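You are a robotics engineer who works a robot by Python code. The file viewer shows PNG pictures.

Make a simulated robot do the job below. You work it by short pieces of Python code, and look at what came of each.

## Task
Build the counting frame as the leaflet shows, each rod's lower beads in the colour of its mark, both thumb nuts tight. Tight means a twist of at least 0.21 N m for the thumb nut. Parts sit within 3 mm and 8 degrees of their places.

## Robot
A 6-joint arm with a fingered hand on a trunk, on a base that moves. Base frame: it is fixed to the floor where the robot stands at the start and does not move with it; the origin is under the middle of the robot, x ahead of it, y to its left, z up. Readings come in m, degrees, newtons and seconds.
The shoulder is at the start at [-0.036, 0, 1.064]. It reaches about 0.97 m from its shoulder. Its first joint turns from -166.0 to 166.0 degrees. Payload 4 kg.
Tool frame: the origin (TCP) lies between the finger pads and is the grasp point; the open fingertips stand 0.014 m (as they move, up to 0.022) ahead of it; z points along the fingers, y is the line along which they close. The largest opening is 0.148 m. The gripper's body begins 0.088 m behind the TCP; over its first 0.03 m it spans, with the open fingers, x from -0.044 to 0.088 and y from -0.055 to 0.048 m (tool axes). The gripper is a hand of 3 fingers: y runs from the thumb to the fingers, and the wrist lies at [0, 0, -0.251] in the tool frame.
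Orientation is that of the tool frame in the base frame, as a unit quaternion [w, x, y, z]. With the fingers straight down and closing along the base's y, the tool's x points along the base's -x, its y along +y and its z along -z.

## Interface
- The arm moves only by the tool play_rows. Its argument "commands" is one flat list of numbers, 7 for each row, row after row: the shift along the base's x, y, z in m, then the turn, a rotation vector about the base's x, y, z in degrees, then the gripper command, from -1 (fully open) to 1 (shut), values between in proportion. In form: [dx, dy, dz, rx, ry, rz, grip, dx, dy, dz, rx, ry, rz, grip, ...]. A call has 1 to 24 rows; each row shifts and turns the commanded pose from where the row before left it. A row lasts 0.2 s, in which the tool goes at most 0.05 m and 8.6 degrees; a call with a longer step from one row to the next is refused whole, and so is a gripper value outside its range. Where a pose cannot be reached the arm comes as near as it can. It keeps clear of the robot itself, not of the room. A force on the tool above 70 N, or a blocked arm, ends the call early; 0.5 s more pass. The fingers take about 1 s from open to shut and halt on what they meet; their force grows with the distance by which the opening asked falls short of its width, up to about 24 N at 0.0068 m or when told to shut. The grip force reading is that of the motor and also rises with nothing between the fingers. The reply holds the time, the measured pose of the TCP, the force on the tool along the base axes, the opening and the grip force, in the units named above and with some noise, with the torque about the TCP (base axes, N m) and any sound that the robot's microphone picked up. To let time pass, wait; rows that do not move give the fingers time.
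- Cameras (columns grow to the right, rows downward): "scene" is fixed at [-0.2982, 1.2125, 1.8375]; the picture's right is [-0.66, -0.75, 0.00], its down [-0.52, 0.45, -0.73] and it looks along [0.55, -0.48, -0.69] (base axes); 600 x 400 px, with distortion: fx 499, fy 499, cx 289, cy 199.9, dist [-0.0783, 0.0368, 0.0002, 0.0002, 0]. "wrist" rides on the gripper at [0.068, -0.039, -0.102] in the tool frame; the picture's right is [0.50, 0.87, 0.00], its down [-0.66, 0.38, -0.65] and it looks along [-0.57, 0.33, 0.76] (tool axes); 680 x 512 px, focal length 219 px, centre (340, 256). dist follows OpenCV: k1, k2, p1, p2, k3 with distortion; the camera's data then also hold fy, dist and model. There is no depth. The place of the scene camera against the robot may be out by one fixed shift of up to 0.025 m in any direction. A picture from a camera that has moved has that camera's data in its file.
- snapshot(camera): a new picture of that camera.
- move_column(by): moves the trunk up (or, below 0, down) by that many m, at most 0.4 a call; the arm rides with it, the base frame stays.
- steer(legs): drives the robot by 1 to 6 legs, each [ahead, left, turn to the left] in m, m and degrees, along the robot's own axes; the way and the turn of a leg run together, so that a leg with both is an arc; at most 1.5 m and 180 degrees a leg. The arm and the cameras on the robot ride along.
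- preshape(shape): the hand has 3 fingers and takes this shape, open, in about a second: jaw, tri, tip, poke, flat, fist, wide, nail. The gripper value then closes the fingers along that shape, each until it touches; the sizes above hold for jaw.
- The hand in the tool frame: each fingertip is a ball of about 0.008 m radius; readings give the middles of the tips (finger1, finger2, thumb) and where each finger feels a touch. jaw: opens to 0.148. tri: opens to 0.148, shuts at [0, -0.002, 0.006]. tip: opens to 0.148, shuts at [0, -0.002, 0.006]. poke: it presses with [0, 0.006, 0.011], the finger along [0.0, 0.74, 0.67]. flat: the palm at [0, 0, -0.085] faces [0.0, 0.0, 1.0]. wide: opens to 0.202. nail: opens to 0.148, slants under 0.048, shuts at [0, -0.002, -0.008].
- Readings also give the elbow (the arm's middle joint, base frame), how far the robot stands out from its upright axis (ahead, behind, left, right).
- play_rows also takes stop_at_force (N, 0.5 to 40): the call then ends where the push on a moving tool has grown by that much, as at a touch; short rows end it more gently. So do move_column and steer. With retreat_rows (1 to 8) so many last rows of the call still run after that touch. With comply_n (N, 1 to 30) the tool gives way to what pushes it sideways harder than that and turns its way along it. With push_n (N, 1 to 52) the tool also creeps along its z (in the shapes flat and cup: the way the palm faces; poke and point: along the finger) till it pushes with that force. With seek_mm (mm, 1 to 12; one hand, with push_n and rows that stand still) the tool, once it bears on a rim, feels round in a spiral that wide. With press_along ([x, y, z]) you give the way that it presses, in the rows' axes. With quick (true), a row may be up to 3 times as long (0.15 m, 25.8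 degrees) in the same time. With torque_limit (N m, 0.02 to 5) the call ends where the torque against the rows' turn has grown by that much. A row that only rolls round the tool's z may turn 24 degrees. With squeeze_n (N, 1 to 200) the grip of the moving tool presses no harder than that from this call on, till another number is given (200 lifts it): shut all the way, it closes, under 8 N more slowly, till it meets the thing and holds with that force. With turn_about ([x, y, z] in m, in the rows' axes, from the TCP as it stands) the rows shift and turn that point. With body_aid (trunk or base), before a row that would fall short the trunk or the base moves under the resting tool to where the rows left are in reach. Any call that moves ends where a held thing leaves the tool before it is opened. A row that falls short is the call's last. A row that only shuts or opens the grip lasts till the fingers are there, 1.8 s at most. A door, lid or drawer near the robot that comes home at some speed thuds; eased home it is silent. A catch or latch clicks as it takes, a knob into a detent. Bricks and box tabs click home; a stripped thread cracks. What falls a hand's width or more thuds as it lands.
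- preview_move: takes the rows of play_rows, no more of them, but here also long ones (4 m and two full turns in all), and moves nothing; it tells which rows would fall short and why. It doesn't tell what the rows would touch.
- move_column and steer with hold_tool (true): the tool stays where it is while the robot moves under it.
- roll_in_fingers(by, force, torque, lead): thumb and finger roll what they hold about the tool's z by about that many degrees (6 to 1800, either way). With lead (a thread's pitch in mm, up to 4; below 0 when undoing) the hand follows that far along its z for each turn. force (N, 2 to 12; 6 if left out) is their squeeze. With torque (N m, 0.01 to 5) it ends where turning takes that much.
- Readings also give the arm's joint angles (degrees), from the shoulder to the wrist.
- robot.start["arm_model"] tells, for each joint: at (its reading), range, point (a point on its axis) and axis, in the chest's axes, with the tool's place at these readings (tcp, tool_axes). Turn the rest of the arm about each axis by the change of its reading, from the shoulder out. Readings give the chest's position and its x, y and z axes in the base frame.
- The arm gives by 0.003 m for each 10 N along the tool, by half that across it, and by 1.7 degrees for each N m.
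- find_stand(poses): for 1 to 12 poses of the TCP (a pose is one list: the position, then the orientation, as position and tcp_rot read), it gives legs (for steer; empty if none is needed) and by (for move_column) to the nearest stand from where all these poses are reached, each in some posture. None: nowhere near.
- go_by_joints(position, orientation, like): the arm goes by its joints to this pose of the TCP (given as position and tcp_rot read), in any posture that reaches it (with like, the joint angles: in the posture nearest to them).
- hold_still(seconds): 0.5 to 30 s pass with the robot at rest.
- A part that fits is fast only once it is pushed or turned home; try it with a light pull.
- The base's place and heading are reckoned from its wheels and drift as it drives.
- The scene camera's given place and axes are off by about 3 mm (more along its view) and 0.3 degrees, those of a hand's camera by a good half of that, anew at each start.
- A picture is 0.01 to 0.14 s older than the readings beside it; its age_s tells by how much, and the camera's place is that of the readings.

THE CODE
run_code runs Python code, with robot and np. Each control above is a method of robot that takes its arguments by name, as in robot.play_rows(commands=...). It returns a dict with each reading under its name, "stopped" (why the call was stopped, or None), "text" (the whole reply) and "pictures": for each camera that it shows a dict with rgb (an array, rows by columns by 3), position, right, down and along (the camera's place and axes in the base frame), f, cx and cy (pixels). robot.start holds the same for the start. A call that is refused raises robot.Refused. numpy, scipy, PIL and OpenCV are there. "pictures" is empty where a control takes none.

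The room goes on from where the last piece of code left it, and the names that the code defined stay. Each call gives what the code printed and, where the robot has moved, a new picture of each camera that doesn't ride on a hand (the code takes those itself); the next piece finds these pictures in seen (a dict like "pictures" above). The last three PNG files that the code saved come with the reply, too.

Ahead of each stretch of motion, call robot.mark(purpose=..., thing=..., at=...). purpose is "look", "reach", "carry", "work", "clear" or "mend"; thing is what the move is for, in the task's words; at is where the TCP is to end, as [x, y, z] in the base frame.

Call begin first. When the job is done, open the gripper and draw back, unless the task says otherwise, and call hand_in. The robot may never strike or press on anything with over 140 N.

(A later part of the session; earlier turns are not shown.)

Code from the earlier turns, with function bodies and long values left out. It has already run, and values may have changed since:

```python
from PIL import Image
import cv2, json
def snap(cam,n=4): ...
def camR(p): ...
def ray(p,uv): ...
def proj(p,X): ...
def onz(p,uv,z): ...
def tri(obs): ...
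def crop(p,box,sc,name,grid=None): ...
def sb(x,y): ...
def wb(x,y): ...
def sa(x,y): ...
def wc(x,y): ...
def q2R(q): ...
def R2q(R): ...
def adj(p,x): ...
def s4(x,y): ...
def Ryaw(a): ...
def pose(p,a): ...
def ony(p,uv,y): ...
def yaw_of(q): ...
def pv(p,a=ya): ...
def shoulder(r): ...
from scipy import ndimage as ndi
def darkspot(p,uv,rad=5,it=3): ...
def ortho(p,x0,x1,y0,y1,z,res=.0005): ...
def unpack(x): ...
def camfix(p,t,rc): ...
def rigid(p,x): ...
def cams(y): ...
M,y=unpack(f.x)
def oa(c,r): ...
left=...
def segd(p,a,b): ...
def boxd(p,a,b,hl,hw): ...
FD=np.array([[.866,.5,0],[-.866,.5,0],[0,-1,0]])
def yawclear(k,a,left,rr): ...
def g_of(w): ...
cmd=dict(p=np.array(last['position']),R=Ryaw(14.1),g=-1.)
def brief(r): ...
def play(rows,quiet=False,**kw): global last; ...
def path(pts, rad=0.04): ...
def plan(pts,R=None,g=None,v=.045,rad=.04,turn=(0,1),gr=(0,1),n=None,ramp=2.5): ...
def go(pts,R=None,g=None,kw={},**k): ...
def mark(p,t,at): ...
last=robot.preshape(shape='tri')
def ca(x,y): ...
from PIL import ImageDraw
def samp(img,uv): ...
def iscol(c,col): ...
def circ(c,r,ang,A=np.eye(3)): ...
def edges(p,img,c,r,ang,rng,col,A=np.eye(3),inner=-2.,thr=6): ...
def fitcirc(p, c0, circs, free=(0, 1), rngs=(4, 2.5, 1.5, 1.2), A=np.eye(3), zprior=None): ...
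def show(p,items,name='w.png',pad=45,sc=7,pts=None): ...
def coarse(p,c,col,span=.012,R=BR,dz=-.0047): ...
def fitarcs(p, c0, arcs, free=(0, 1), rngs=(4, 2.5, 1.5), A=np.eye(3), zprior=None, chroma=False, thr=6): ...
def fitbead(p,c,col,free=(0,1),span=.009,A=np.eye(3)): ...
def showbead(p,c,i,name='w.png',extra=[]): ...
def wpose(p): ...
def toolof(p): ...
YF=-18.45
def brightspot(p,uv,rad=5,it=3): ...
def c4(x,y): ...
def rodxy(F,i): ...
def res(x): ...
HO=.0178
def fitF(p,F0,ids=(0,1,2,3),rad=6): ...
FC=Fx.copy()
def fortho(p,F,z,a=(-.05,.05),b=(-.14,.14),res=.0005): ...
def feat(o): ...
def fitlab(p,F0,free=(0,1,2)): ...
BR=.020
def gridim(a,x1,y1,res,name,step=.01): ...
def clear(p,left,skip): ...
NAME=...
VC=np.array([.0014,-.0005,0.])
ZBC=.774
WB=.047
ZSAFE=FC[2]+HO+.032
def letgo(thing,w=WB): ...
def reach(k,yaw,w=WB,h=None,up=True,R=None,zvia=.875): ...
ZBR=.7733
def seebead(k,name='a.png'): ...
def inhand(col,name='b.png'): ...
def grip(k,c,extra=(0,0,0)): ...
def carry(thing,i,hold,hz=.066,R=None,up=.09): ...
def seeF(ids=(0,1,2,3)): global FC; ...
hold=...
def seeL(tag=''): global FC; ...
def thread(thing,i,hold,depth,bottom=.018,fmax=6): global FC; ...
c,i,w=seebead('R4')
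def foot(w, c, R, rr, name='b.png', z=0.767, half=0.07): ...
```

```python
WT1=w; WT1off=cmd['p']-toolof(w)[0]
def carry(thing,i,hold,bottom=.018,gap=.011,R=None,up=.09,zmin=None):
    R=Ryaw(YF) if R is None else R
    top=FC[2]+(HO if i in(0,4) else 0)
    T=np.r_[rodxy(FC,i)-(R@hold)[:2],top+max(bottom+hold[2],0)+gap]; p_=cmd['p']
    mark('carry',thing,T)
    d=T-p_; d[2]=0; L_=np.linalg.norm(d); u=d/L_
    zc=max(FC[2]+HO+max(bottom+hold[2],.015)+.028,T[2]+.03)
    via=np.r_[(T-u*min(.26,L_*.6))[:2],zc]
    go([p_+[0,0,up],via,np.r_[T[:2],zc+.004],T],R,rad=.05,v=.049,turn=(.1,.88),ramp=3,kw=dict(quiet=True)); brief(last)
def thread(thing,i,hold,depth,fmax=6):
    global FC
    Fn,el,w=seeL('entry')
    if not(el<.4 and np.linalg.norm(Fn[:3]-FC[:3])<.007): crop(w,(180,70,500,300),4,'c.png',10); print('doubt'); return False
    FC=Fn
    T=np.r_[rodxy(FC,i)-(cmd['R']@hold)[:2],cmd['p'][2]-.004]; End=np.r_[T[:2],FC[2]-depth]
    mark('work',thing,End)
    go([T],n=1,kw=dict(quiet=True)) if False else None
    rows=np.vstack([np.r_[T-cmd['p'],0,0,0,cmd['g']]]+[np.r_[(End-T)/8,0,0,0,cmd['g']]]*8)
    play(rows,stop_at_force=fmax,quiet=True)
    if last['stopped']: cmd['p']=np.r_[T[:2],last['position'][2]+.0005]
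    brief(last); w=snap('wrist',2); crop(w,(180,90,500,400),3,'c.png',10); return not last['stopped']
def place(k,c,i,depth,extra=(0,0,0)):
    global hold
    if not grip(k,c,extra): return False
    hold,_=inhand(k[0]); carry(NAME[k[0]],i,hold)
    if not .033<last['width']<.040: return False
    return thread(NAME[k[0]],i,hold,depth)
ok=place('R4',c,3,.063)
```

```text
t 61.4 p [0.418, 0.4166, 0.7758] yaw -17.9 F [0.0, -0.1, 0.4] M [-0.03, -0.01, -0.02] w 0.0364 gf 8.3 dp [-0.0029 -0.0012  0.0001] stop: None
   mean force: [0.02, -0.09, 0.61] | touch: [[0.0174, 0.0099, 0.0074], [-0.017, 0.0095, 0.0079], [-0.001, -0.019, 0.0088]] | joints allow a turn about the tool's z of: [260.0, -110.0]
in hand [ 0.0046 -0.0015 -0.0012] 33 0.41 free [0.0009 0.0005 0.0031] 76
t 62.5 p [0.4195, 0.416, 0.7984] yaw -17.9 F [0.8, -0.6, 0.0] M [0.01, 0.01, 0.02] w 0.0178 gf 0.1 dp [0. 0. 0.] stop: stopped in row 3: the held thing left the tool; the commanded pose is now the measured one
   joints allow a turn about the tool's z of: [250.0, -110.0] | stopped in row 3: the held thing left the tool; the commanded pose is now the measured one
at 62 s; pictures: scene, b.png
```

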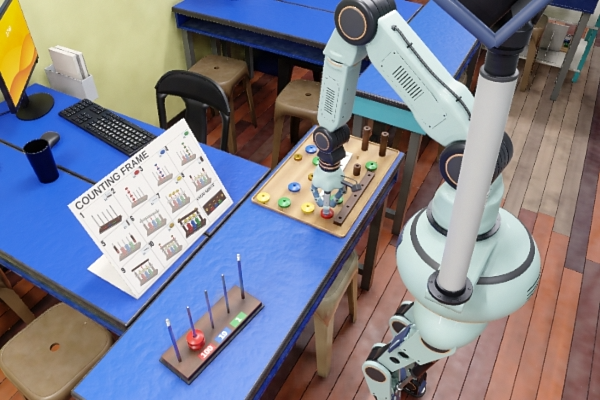

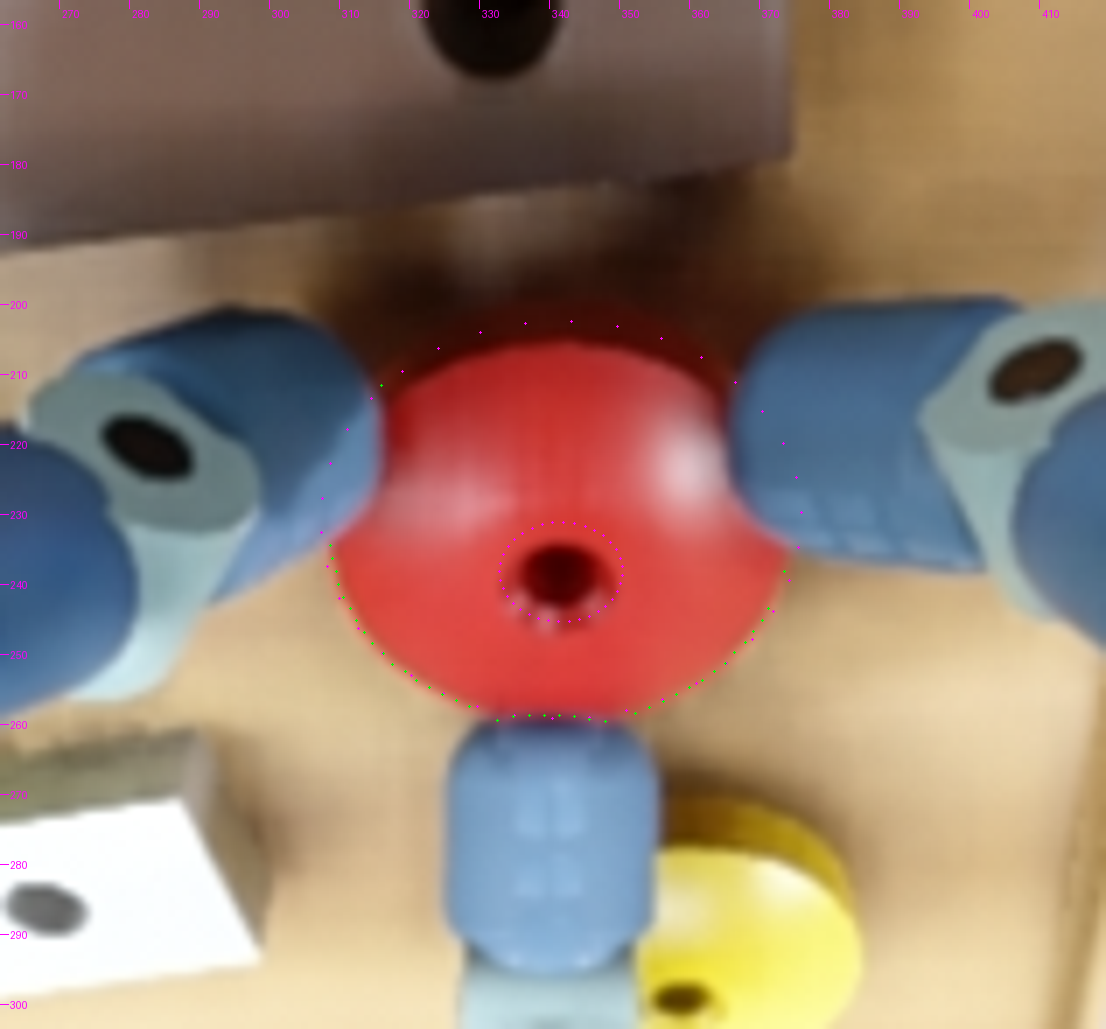

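```python
left.add('R4')
cmd['R']=q2R(last['tcp_rot'])
mark('mend','red bead',[.419,.417,.772])
play([0,0,0,0,0,0,g_of(WB)])
c,i,w=seebead('R4'); foot(w,c,cmd['R'],.0315)
print(cmd['R'][:,2],toolof(w)[1][:,2])
```

```text
t 63.3 p [0.4176, 0.4157, 0.7968] yaw -17.9 F [0.7, -0.4, -0.5] M [0.0, -0.04, -0.03] w 0.0448 gf 0.2 dp [-0.0019 -0.0003 -0.0016] stop: None
   mean force: [0.08, 0.11, 0.13] | joints allow a turn about the tool's z of: [250.0, -110.0]
R4 seen [0.418  0.4158 0.7739] map [0.4194 0.4177] n 92 0.1 dz free -0.0014 tips r [0.0305, 0.0312, 0.0313]
[ 0.002  -0.0003 -1.    ] [ 0.0026  0.0016 -0.9999]
at 63 s; pictures: scene, a.png, b.png
```

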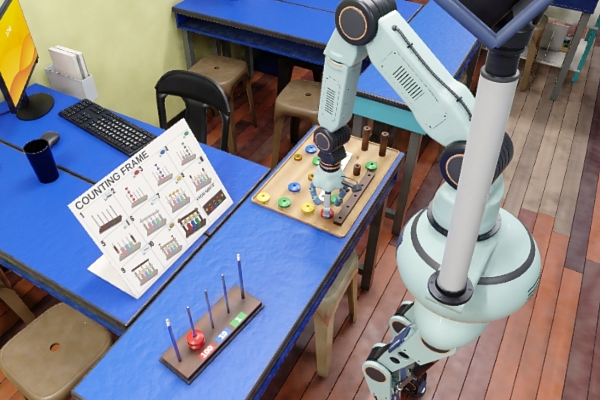

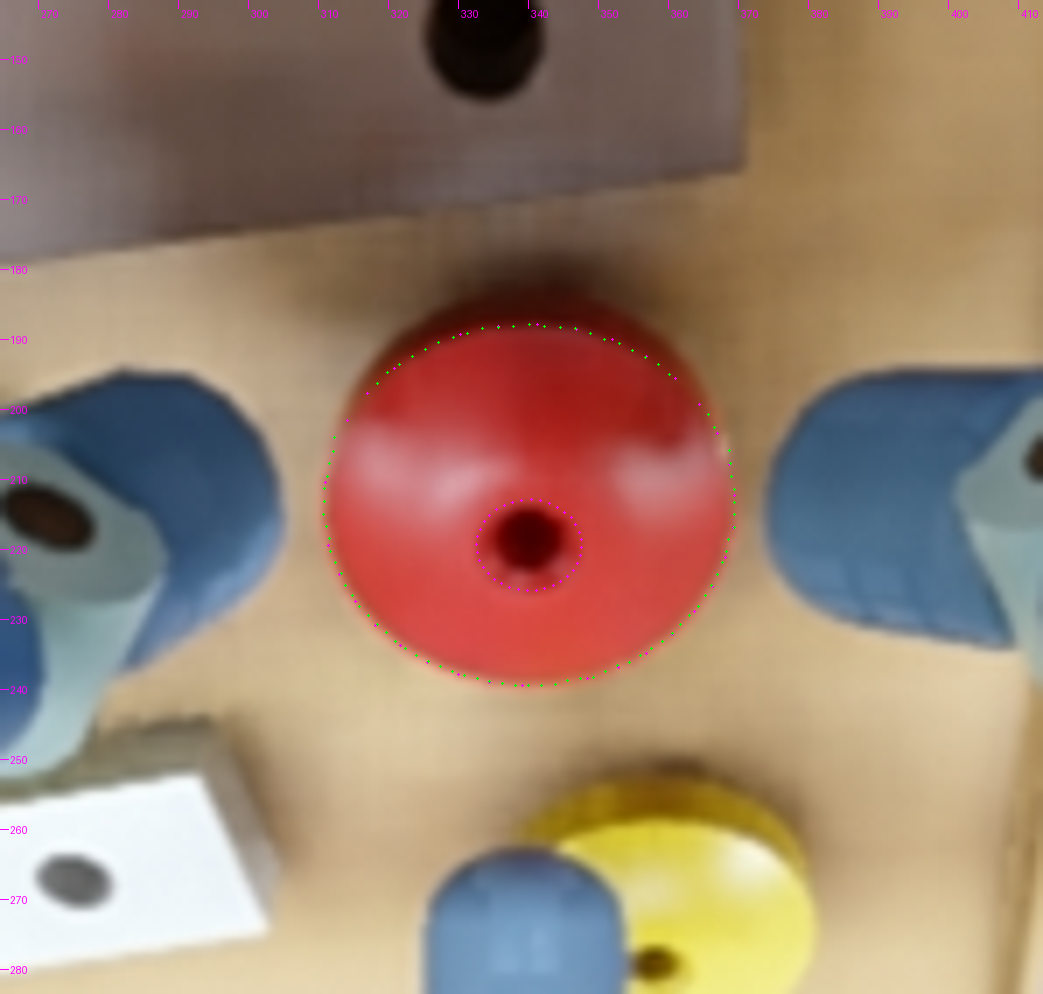

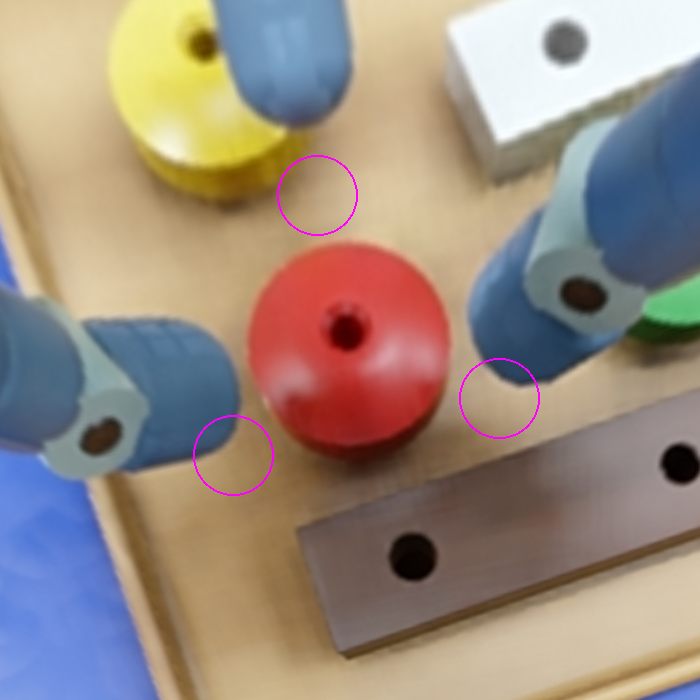

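```python
def touches():
    import re,ast
    for l in last['text'].split('\n'):
        if l.startswith('touch:'): return [np.array(ast.literal_eval(m)) for m in re.findall(r'\[[-0-9.e, ]+\]',l[8:]) ]
    return []
def grip(k,c,extra=(0,0,0)):
    T=c-cmd['R']@VC-[0,0,.002]+np.array(extra); p_=cmd['p']
    go([np.r_[T[:2],p_[2]-.007],T],v=.012,rad=.005,ramp=1.5,kw=dict(stop_at_force=4,quiet=True))
    if last['stopped']: cmd['p']=np.r_[T[:2],last['position'][2]+.0008]; brief(last)
    w=snap('wrist',3); tp,tR=toolof(w); c3,i3=fitbead(w,tp+tR@(VC+[0,0,-.0015]),k[0],(0,1,2),.004); h=tR.T@(c3-tp); print('before closing',h,i3['n'])
    if last['stopped'] and h[2]>.0015: showbead(w,c3,i3,'b.png'); return False
    rows=[[0,0,0,0,0,0,1]]
    if h[2]>0 and i3['n']>45: rows=[[0,0,-min(.004,h[2]+.0015),0,0,0,cmd['g']]]+rows
    play(rows,squeeze_n=12)
    t=touches(); ok=.033<last['width']<.040 and len(t)==3 and np.mean([x[2] for x in t])<.0068
    if ok: left.discard(k)
    return ok
def inhand(col,name='b.png'):
    w=snap('wrist',3); tp,tR=toolof(w)
    c,i=fitbead(w,tp+tR@(VC+[0,0,-.0015]),col,(0,1),.003); c3,i3=fitbead(w,c,col,(0,1,2),0)
    h=tR.T@(c3-tp); print('in hand',h,i3['n'],i3['med'],'fixed',tR.T@(c-tp)); showbead(w,c3,i3,name)
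    if i3['n']<45 or abs(h[2]+.0015)>.003: h=tR.T@(c-tp)
    return h,w
ok=place('R4',c,3,.063)
```

```text
before closing [-0.      0.     -0.0016] 73
t 66.1 p [0.4171, 0.4155, 0.7714] yaw -17.9 F [0.3, 0.3, -0.3] M [0.03, 0.0, 0.0] w 0.0349 gf 12.4 dp [-0.0024 -0.0003 -0.0005] stop: None
   mean force: [0.0, -0.02, -0.01] | touch: [[0.0156, 0.0088, 0.0064], [-0.0177, 0.0082, 0.0059], [-0.0014, -0.02, 0.0059]] | joints allow a turn about the tool's z of: [270.0, -110.0]
in hand [-0.0067  0.0038  0.0049] 52 0.31 fixed [-0.0012  0.0003 -0.0015]
t 70.2 p [0.301, 0.9595, 0.9503] yaw -18.5 F [0.3, 0.9, -0.3] M [0.0, -0.01, -0.02] w 0.0359 gf 11.6 dp [-0.001   0.0006 -0.0024] stop: None
   touch: [[0.0163, 0.0091, 0.0052], [-0.0181, 0.0078, 0.0062], [-0.0016, -0.0196, 0.0048]] | joints allow a turn about the tool's z of: [170.0, -170.0]
entry labels FC change [-0.0021 -0.0027  0.0017] 0.2 zaxis [ 0.0007  0.0025 -1.    ]
t 71.8 p [0.2992, 0.9576, 0.9338] yaw -18.5 F [4.3, 0.4, 0.1] M [0.01, -0.08, 0.0] w 0.0365 gf 11.4 dp [-0.0007  0.0015 -0.0005] stop: stopped in row 4: the force on the tool changed by as much as was asked; the commanded pose now lies on the row's line, as far along as the tool got
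   touch: [[0.0151, 0.0094, 0.0051], [-0.0187, 0.0088, 0.0059], [-0.0011, -0.0205, 0.0044]] | joints allow a turn about the tool's z of: [170.0, -170.0] | stopped in row 4: the force on the tool changed by as much as was asked; the commanded pose now lies on the row's line, as far along as the tool got
at 72 s; pictures: scene, b.png, c.png
```

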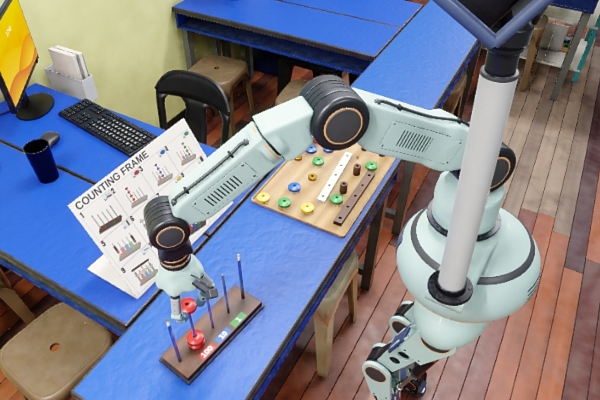

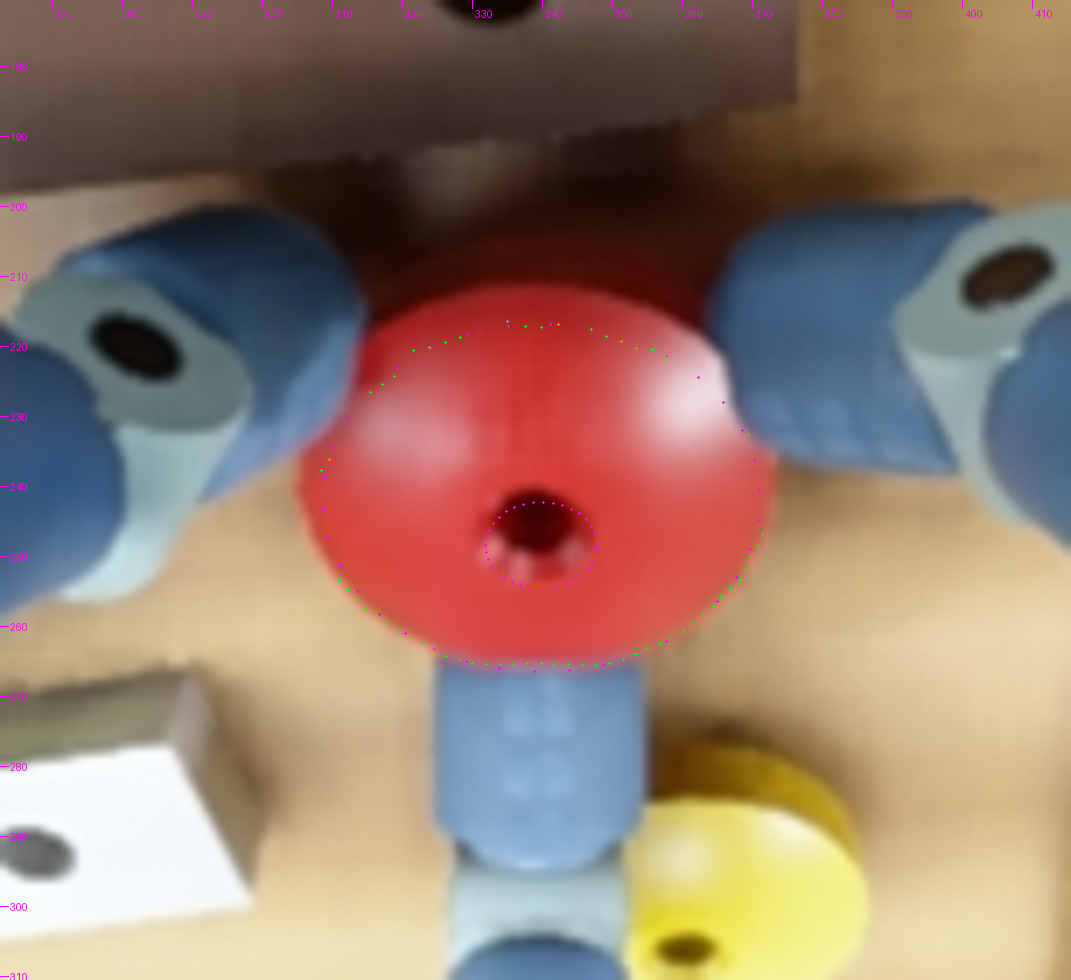

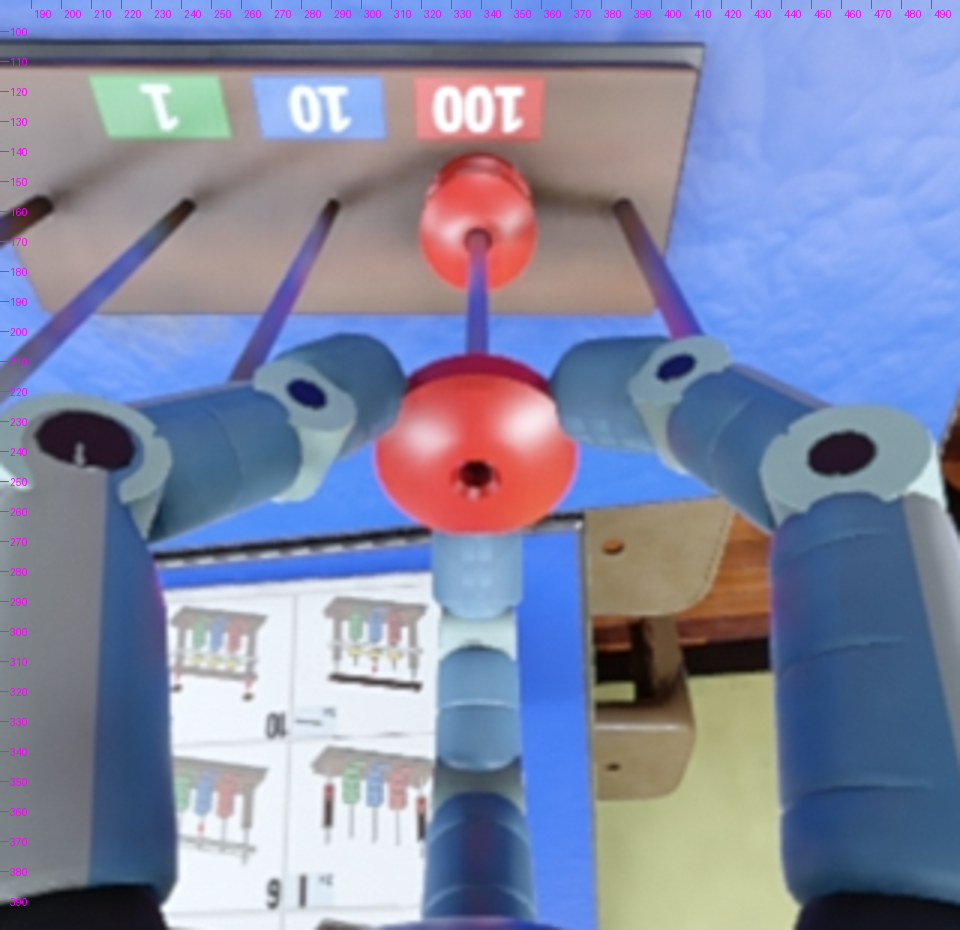

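```python
def gradimg(p):
    if 'gx' not in p:
        a=ndi.gaussian_filter(p['rgb'].astype(float),(.7,.7,0)); p['gx']=np.gradient(a,axis=1); p['gy']=np.gradient(a,axis=0)
    return p['gx'],p['gy']
def cscore(p,cs,arcs,A=np.eye(3),sat=14):
    # mean edge strength across the model circles, for many centres at once
    gx,gy=gradimg(p); tot=0
    for r,dz,n,wt in arcs:
        ang=np.linspace(0,2*np.pi,n,endpoint=False); ring=circ(A[:,2]*dz,r,ang,A); c0=cs.mean(0)
        t=proj(p,circ(c0+A[:,2]*dz,r,ang+.01,A))-proj(p,c0+ring); nn=np.c_[t[:,1],-t[:,0]]; nn/=np.linalg.norm(nn,axis=1,keepdims=True)
        uv=proj(p,(cs[:,None]+ring).reshape(-1,3)).reshape(len(cs),n,2).astype(np.float32)
        g=cv2.remap(gx.astype(np.float32),uv[...,0],uv[...,1],cv2.INTER_LINEAR)*nn[None,:,0,None]+cv2.remap(gy.astype(np.float32),uv[...,0],uv[...,1],cv2.INTER_LINEAR)*nn[None,:,1,None]
        tot=tot+wt*np.tanh(np.linalg.norm(g,axis=2)/sat).mean(1)
    return tot
def search(p,c,arcs,span,zs,A=np.eye(3),step=.0005):
    d=(c-p['position']); d=d/d[2]
    g=np.arange(-span,span+1e-9,step); cs=np.array([c+[a,b,0]+d*z for a in g for b in g for z in np.arange(-zs,zs+1e-9,.001)])
    s=np.concatenate([cscore(p,cs[i:i+20000],arcs,A) for i in range(0,len(cs),20000)]); return cs[s.argmax()],s.max()
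def fitbead2(p,c,col,span=.004,zs=.004,A=np.eye(3)):
    c,s=search(p,np.array(c,float),[(BR,-.0047,72,1),(.005,0,16,.25),(.0034,-.0015,12,.15)],span,zs,A)
    c,i=fitarcs(p,c,[(BR,-.0047,col,90,0),(.005,0,None,24,0)],(0,1,2),(1.3,1.2),A,thr=12); i['s']=round(s,2); return c,i
w=snap('wrist',4); tp,tR=toolof(w); c3,i3=fitbead2(w,tp+tR@(VC+[0,0,-.002]),'R'); showbead(w,c3,i3,'b.png')
F0=FC.copy(); F0[:3]-=cmd['p']-tp; Fl,el=fitlab(w,F0)
print(tR.T@(c3-tp),i3['n'],i3['med'],i3['s'],'rod-bead',rodxy(Fl,3)-c3[:2],Fl[2]-c3[2],'FC',Fl[:3]+cmd['p']-tp-FC[:3])
```

```text
[-0.0019 -0.0001 -0.0026] 73 0.18 1.31 rod-bead [-0.0011 -0.    ] -0.01178885501920568 FC [-0.0005 -0.0006 -0.0018]
at 72 s; pictures: b.png
```

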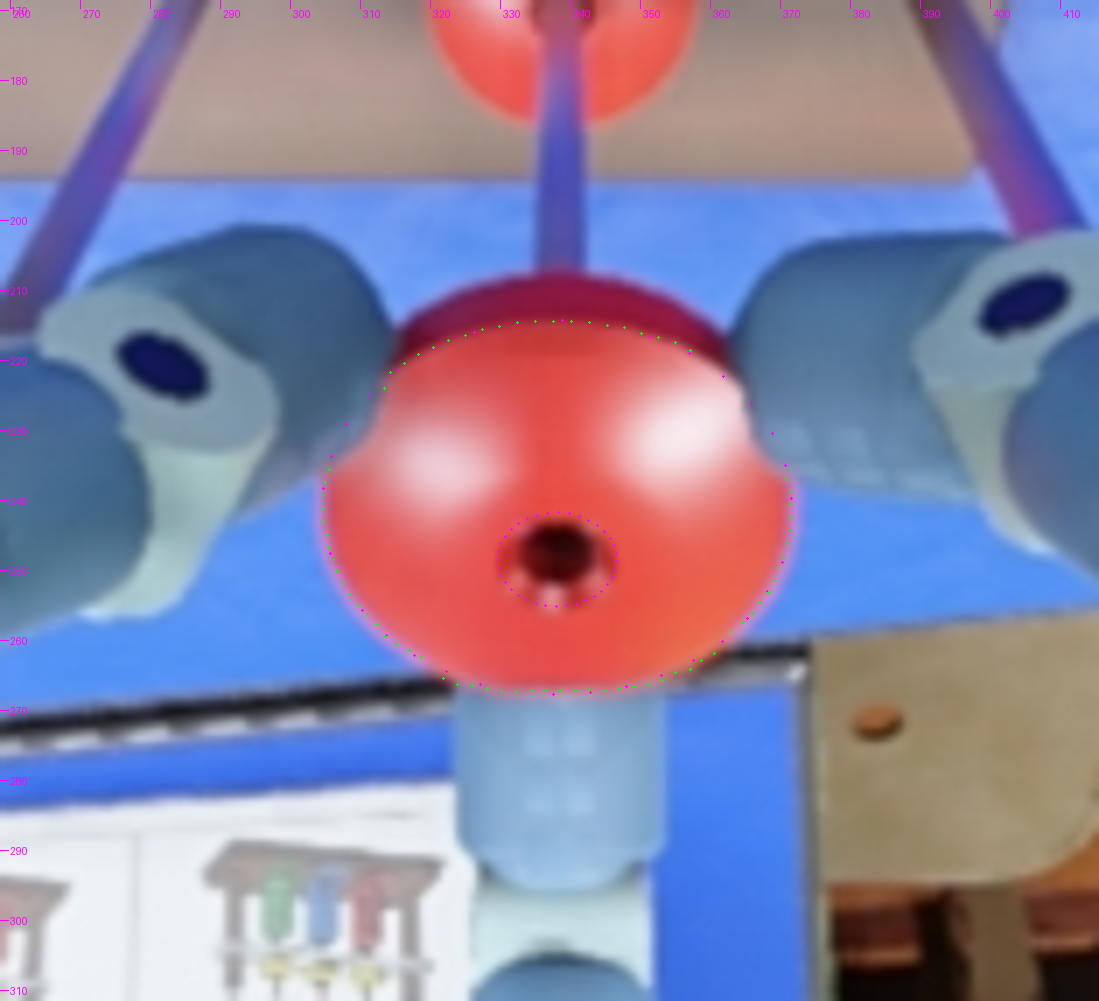

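```python
nF=np.array([np.cos(FC[3]),np.sin(FC[3])]); BIAS=.0017*nF
T=cmd['p']+np.r_[BIAS,-.002]
go([T,np.r_[T[:2],FC[2]-.0018-.063]],v=.015,rad=.002,ramp=1,kw=dict(stop_at_force=8))
def inhand(col,name='b.png',w=None):
    w=w or snap('wrist',3); tp,tR=toolof(w)
    c3,i3=fitbead2(w,tp+tR@(VC*.5+[0,0,-.002]),col,.003,.003)
    h=tR.T@(c3-tp); print('in hand',h,i3['n'],i3['med'],i3['s']); showbead(w,c3,i3,name)
    return h,w
def thread(thing,i,hold,depth,fmax=9,col=None):
    global FC
    Fn,el,w=seeL('entry')
    if not(el<.4 and np.linalg.norm(Fn[:3]-FC[:3])<.007): crop(w,(180,70,500,300),4,'c.png',10); print('doubt'); return False
    if col:
        h,_=inhand(col,w=w)
        if np.linalg.norm(h-hold)<.003: hold=(h+hold)/2
    FC=Fn
    T=np.r_[rodxy(FC,i)+BIAS-(cmd['R']@hold)[:2],cmd['p'][2]-.004]; End=np.r_[T[:2],FC[2]-depth]
    print('correction',T[:2]-cmd['p'][:2]); mark('work',thing,End)
    rows=np.vstack([np.r_[T-cmd['p'],0,0,0,cmd['g']]]+[np.r_[(End-T)/8,0,0,0,cmd['g']]]*8)
    play(rows,stop_at_force=fmax,quiet=True)
    if last['stopped']: cmd['p']=np.r_[T[:2],last['position'][2]+.0005]
    brief(last); w=snap('wrist',2); crop(w,(180,90,500,400),3,'c.png',10); return not last['stopped']
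def carry(thing,i,hold,bottom=.018,gap=.011,R=None,up=.09,zmin=None):
    R=Ryaw(YF) if R is None else R
    top=FC[2]+(HO if i in(0,4) else 0)
    T=np.r_[rodxy(FC,i)+BIAS-(R@hold)[:2],top+max(bottom+hold[2],0)+gap]; p_=cmd['p']
    mark('carry',thing,T)
    d=T-p_; d[2]=0; L_=np.linalg.norm(d); u=d/L_
    zc=max(FC[2]+HO+max(bottom+hold[2],.015)+.028,T[2]+.03)
    via=np.r_[(T-u*min(.26,L_*.6))[:2],zc]
    go([p_+[0,0,up],via,np.r_[T[:2],zc+.004],T],R,rad=.05,v=.049,turn=(.1,.88),ramp=3,kw=dict(quiet=True)); brief(last)
def place(k,c,i,depth,extra=(0,0,0)):
    global hold
    if not grip(k,c,extra): return False
    hold,_=inhand(k[0]); carry(NAME[k[0]],i,hold)
    if not .033<last['width']<.040: return False
    return thread(NAME[k[0]],i,hold,depth,col=k[0])
if not last['stopped']:
    letgo('red bead'); reach('R1',-58); c,i,w=seebead('R1'); foot(w,c,cmd['R'],.0315); print(last['joint angles'])
```

```text
t 75.2 p [0.2994, 0.957, 0.8624] yaw -18.5 F [1.5, 2.0, 0.3] M [0.01, -0.02, 0.0] w 0.036 gf 12.1 dp [-0.0022  0.0005  0.0003] stop: None
   touch: [[0.016, 0.0092, 0.0059], [-0.0178, 0.0089, 0.0053], [-0.0006, -0.0196, 0.0046]] | joints allow a turn about the tool's z of: [170.0, -170.0]
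t 82.2 p [0.7002, 0.1793, 0.7964] yaw -57.9 F [-0.1, -0.1, 0.3] M [0.01, -0.02, -0.01] w 0.0457 gf 0.0 dp [-0.0007  0.0017 -0.0016] stop: None
   joints allow a turn about the tool's z of: [220.0, -120.0]
R1 seen [0.6996 0.1779 0.7742] map [0.7009 0.1776] n 90 0.14 dz free -0.001 tips r [0.0315, 0.0317, 0.0325]
[29.7, 73.2, 0.0, 48.7, 2.6, 54.7, -49.2]
at 82 s; pictures: scene, a.png, b.png
```

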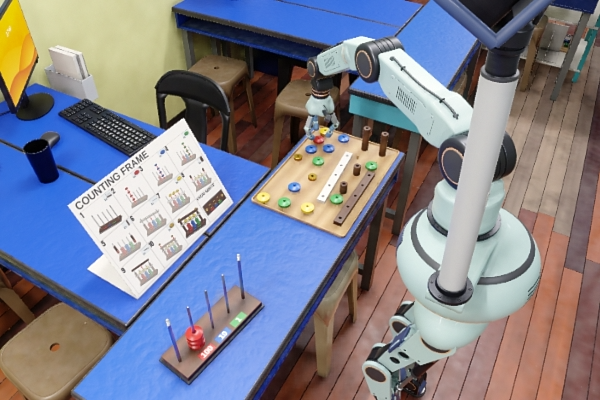

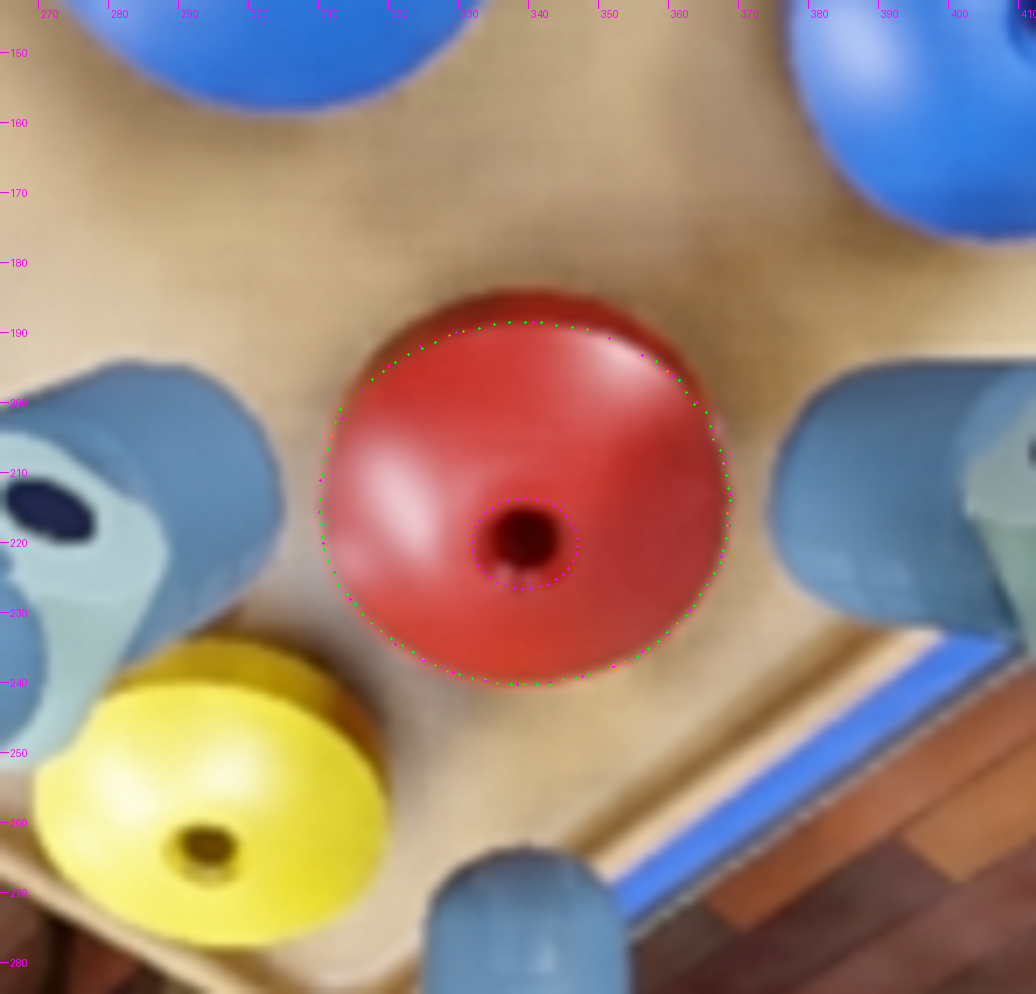

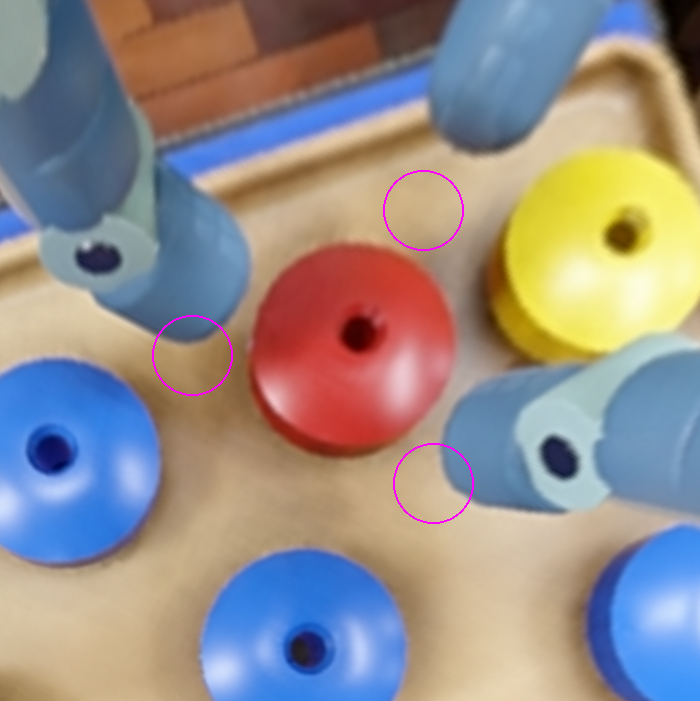

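```python
def updmap(w,ks):
    tp,tR=toolof(w); off=cmd['p']-tp
    for k in ks:
        c_,i_=fitbead2(w,np.r_[(M[k]-off)[:2],tp[2]+ZBR-.001-last['position'][2]],k[0],.005,.002); print(k,(c_+off)[:2]-M[k][:2],i_['n'],i_['s'])
        if i_['n']>50: M[k][:2]=(c_+off)[:2]
updmap(w,['Y1','B2','B3'])
ok=place('R1',c,3,.063)
```

```text
Y1 [-0.0019  0.0007] 93 1.36
B2 [-0.0004  0.0012] 98 1.37
B3 [-0.0012  0.0001] 98 1.36
before closing [ 0.0021  0.001  -0.001 ] 89
t 85.0 p [0.6978, 0.1784, 0.772] yaw -57.9 F [0.4, 0.9, 0.3] M [-0.02, -0.01, -0.01] w 0.0345 gf 12.5 dp [-0.0029  0.0014 -0.0002] stop: None
   mean force: [-0.07, 0.14, 0.19] | touch: [[0.017, 0.0099, 0.0054], [-0.0158, 0.0103, 0.006], [-0.0005, -0.0187, 0.0063]] | joints allow a turn about the tool's z of: [220.0, -120.0]
in hand [ 0.0003 -0.0007 -0.0021] 74 0.28 1.25
t 90.2 p [0.3004, 0.9562, 0.9531] yaw -18.5 F [0.6, -0.3, -0.3] M [-0.03, 0.04, 0.0] w 0.0339 gf 12.1 dp [-0.0029 -0.0007 -0.0007] stop: None
   touch: [[0.016, 0.0108, 0.006], [-0.0177, 0.0105, 0.006], [-0.001, -0.0176, 0.0053]] | joints allow a turn about the tool's z of: [170.0, -170.0]
entry labels FC change [ 0.001   0.0001 -0.0007] 0.19 zaxis [ 0.0018  0.0018 -1.    ]
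in hand [-0.0005  0.0008 -0.0011] 65 0.3 1.28
correction [ 0.0004 -0.0005]
t 94.3 p [0.3015, 0.9558, 0.8628] yaw -18.5 F [-0.6, -4.9, 1.1] M [-0.05, -0.01, 0.03] w 0.0336 gf 11.6 dp [-0.0023 -0.0006 -0.0003] stop: None
   touch: [[0.0165, 0.0111, 0.0053], [-0.0175, 0.0108, 0.0066], [-0.0004, -0.0196, 0.0059]] | joints allow a turn about the tool's z of: [170.0, -170.0]
at 94 s; pictures: scene, b.png, c.png
```

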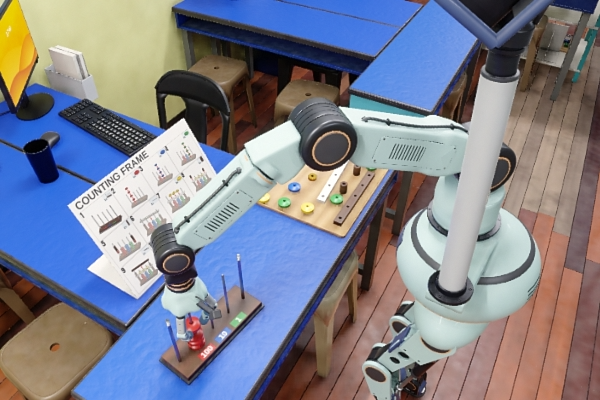

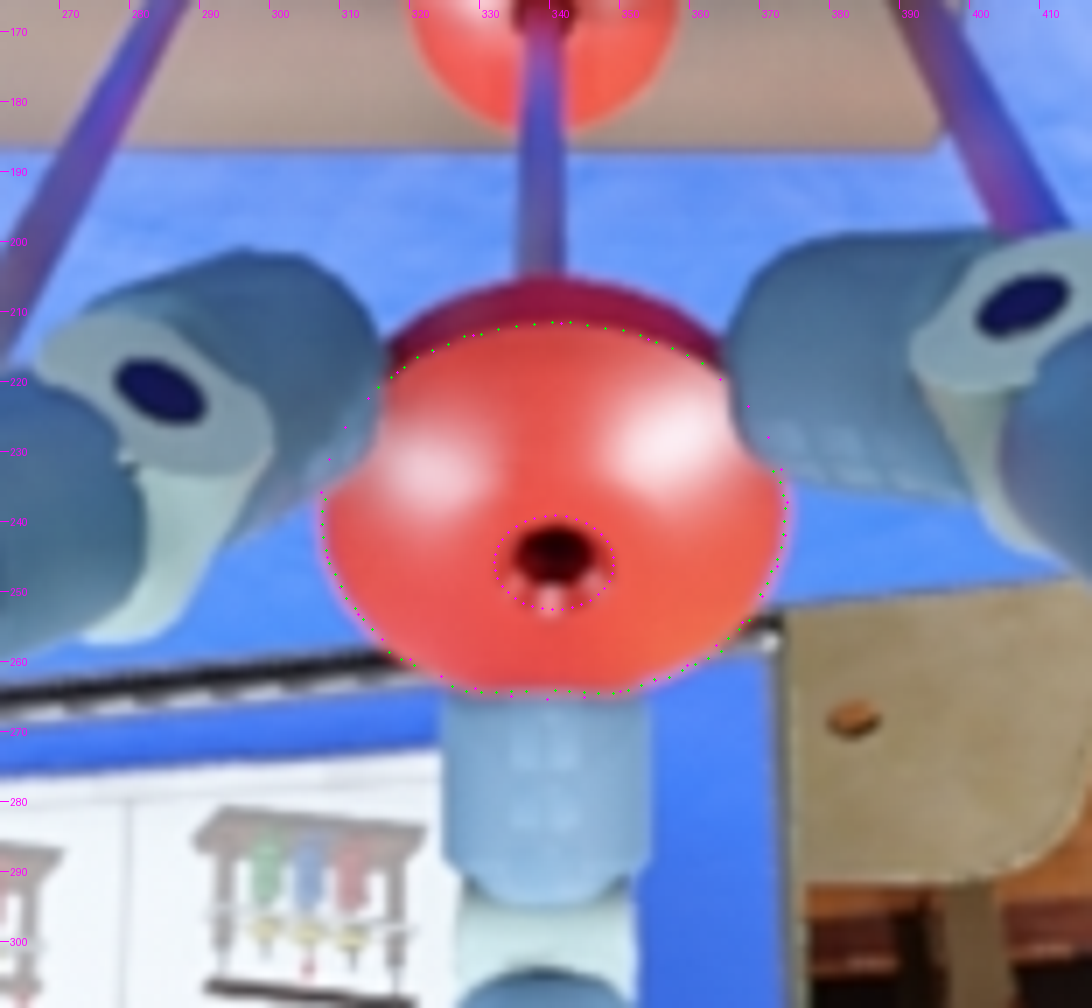

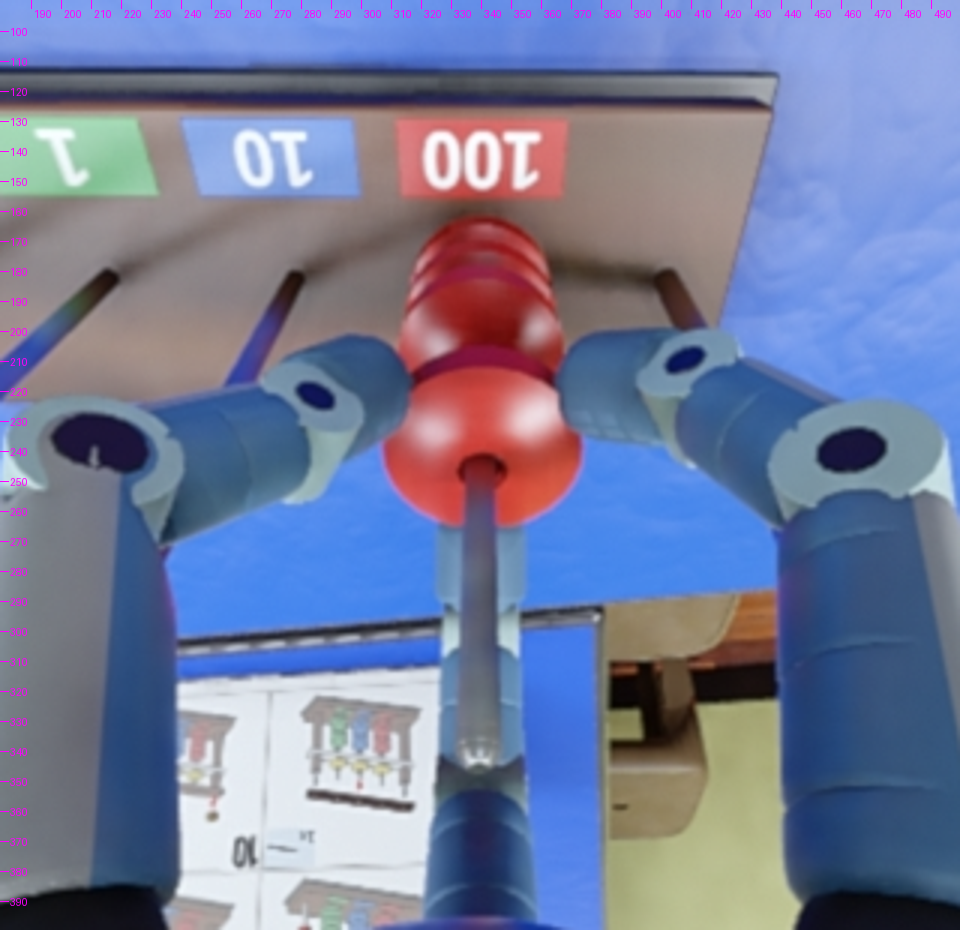

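```python
def thread(thing,i,hold,depth,fmax=9,col=None):
    global FC
    Fn,el,w=seeL('entry')
    if not(el<.4 and np.linalg.norm(Fn[:3]-FC[:3])<.007): crop(w,(180,70,500,300),4,'c.png',10); print('doubt'); return False
    if col:
        h,_=inhand(col,w=w); d=h-hold; lat=np.array([.5,.866,0])
        if np.linalg.norm(d)<.0035: hold=hold+.5*d+.5*lat*(d@lat)
    FC=Fn
    T=np.r_[rodxy(FC,i)+BIAS-(cmd['R']@hold)[:2],cmd['p'][2]-.004]; End=np.r_[T[:2],FC[2]-depth]
    print('correction',T[:2]-cmd['p'][:2]); mark('work',thing,End)
    rows=np.vstack([np.r_[T-cmd['p'],0,0,0,cmd['g']]]+[np.r_[(End-T)/8,0,0,0,cmd['g']]]*8)
    play(rows,stop_at_force=fmax,quiet=True)
    if last['stopped']: cmd['p']=np.r_[T[:2],last['position'][2]+.0005]
    brief(last); w=snap('wrist',2); crop(w,(180,90,500,400),3,'c.png',10); return not last['stopped']
def seebead(k,name='a.png'):
    w=snap('wrist',3); tp,tR=toolof(w); off=cmd['p']-tp
    z0=tp[2]+ZBR-.0007-last['position'][2]
    c0=coarse(w,np.r_[(M[k]-off)[:2],z0],k[0],.009,dz=-.007); c,i=fitbead2(w,c0,k[0],.004,.003)
    print(k,'seen',c+off,'map',M[k][:2],'n',i['n'],i['med'],i['s'],'dz',round(c[2]-z0,4),'tips r',[round(float(np.hypot(*t[:2])),4) for t in last['fingertips']])
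    showbead(w,c,i,name); i['ok']=i['n']>60 and abs(c[2]-z0)<.0035 and np.linalg.norm((c+off)[:2]-M[k][:2])<.007
    if i['ok']: M[k][:2]=(c+off)[:2]
    return c+off,i,w
def grip(k,c,extra=(0,0,0)):
    T=c-cmd['R']@VC*.7-[0,0,.0022]+np.array(extra); p_=cmd['p']
    go([np.r_[T[:2],p_[2]-.007],T],v=.012,rad=.005,ramp=1.5,kw=dict(stop_at_force=4,quiet=True))
    if last['stopped']: cmd['p']=np.r_[T[:2],last['position'][2]+.0008]; brief(last)
    w=snap('wrist',3); tp,tR=toolof(w); c3,i3=fitbead2(w,tp+tR@(VC*.7+[0,0,-.0005]),k[0],.004,.004); h=tR.T@(c3-tp); print('before closing',h,i3['n'])
    if last['stopped'] and h[2]>.001: showbead(w,c3,i3,'b.png'); return False
    rows=[[0,0,0,0,0,0,1]]
    if h[2]>-.0003 and i3['n']>45: rows=[[0,0,-min(.004,h[2]+.0017),0,0,0,cmd['g']]]+rows
    play(rows,squeeze_n=12,quiet=True)
    t=touches(); ok=.032<last['width']<.040 and len(t)==3 and np.mean([x[2] for x in t])<.0069
    print('gripped',ok,last['width'],t)
    if ok: left.discard(k)
    return ok
def place(k,c,i,depth,extra=(0,0,0)):
    global hold
    if not grip(k,c,extra): return False
    hold,_=inhand(k[0]); carry(NAME[k[0]],i,hold)
    if not .032<last['width']<.040: return False
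    return thread(NAME[k[0]],i,hold,depth,col=k[0])
def cycle(prev,k,yaw,rod,depth):
    global c,i,w
    letgo(prev); reach(k,yaw); c,i,w=seebead(k)
    return i['ok'] and place(k,c,rod,depth)
ok=cycle('red bead','B4',-18.45,2,.072); print(ok)
```

```text
t 99.7 p [0.5666, 0.4136, 0.798] yaw -18.5 F [0.5, 0.0, -0.6] M [-0.02, 0.06, 0.03] w 0.0474 gf 0.0 dp [-0.0017  0.0016  0.    ] stop: None
   joints allow a turn about the tool's z of: [240.0, -100.0]
B4 seen [0.5694 0.4098 0.7729] map [0.5683 0.412 ] n 90 0.13 1.33 dz 0.0003 tips r [0.0328, 0.0324, 0.0323]
before closing [ 0.001   0.0007 -0.0028] 80
gripped True 0.0348 [array([0.018 , 0.0109, 0.0064]), array([-0.0168,  0.0094,  0.0063]), array([ 0.0012, -0.019 ,  0.0062])]
in hand [ 0.0009  0.0004 -0.0029] 76 0.16 1.26
t 106.5 p [0.3132, 0.903, 0.9527] yaw -18.5 F [0.2, -0.2, 0.6] M [0.01, 0.03, 0.01] w 0.0353 gf 11.8 dp [-0.0022  0.0012  0.0004] stop: None
   touch: [[0.0177, 0.0087, 0.0052], [-0.0158, 0.0093, 0.0043], [0.0008, -0.0203, 0.0059]] | joints allow a turn about the tool's z of: [170.0, -160.0]
entry labels FC change [ 0.0002  0.0004 -0.0013] 0.22 zaxis [ 0.0031  0.0012 -1.    ]
in hand [ 0.001   0.0001 -0.0036] 54 0.15 1.06
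correction [0.0003 0.0007]
t 110.8 p [0.3141, 0.9021, 0.8526] yaw -18.5 F [-2.4, -0.7, 0.2] M [-0.02, -0.01, -0.03] w 0.0362 gf 12.3 dp [-0.0016 -0.0004 -0.0002] stop: None
   touch: [[0.0185, 0.0086, 0.0051], [-0.016, 0.0088, 0.0054], [0.0009, -0.02, 0.0049]] | joints allow a turn about the tool's z of: [170.0, -160.0]
True
at 111 s; pictures: scene, a.png, b.png, c.png
```

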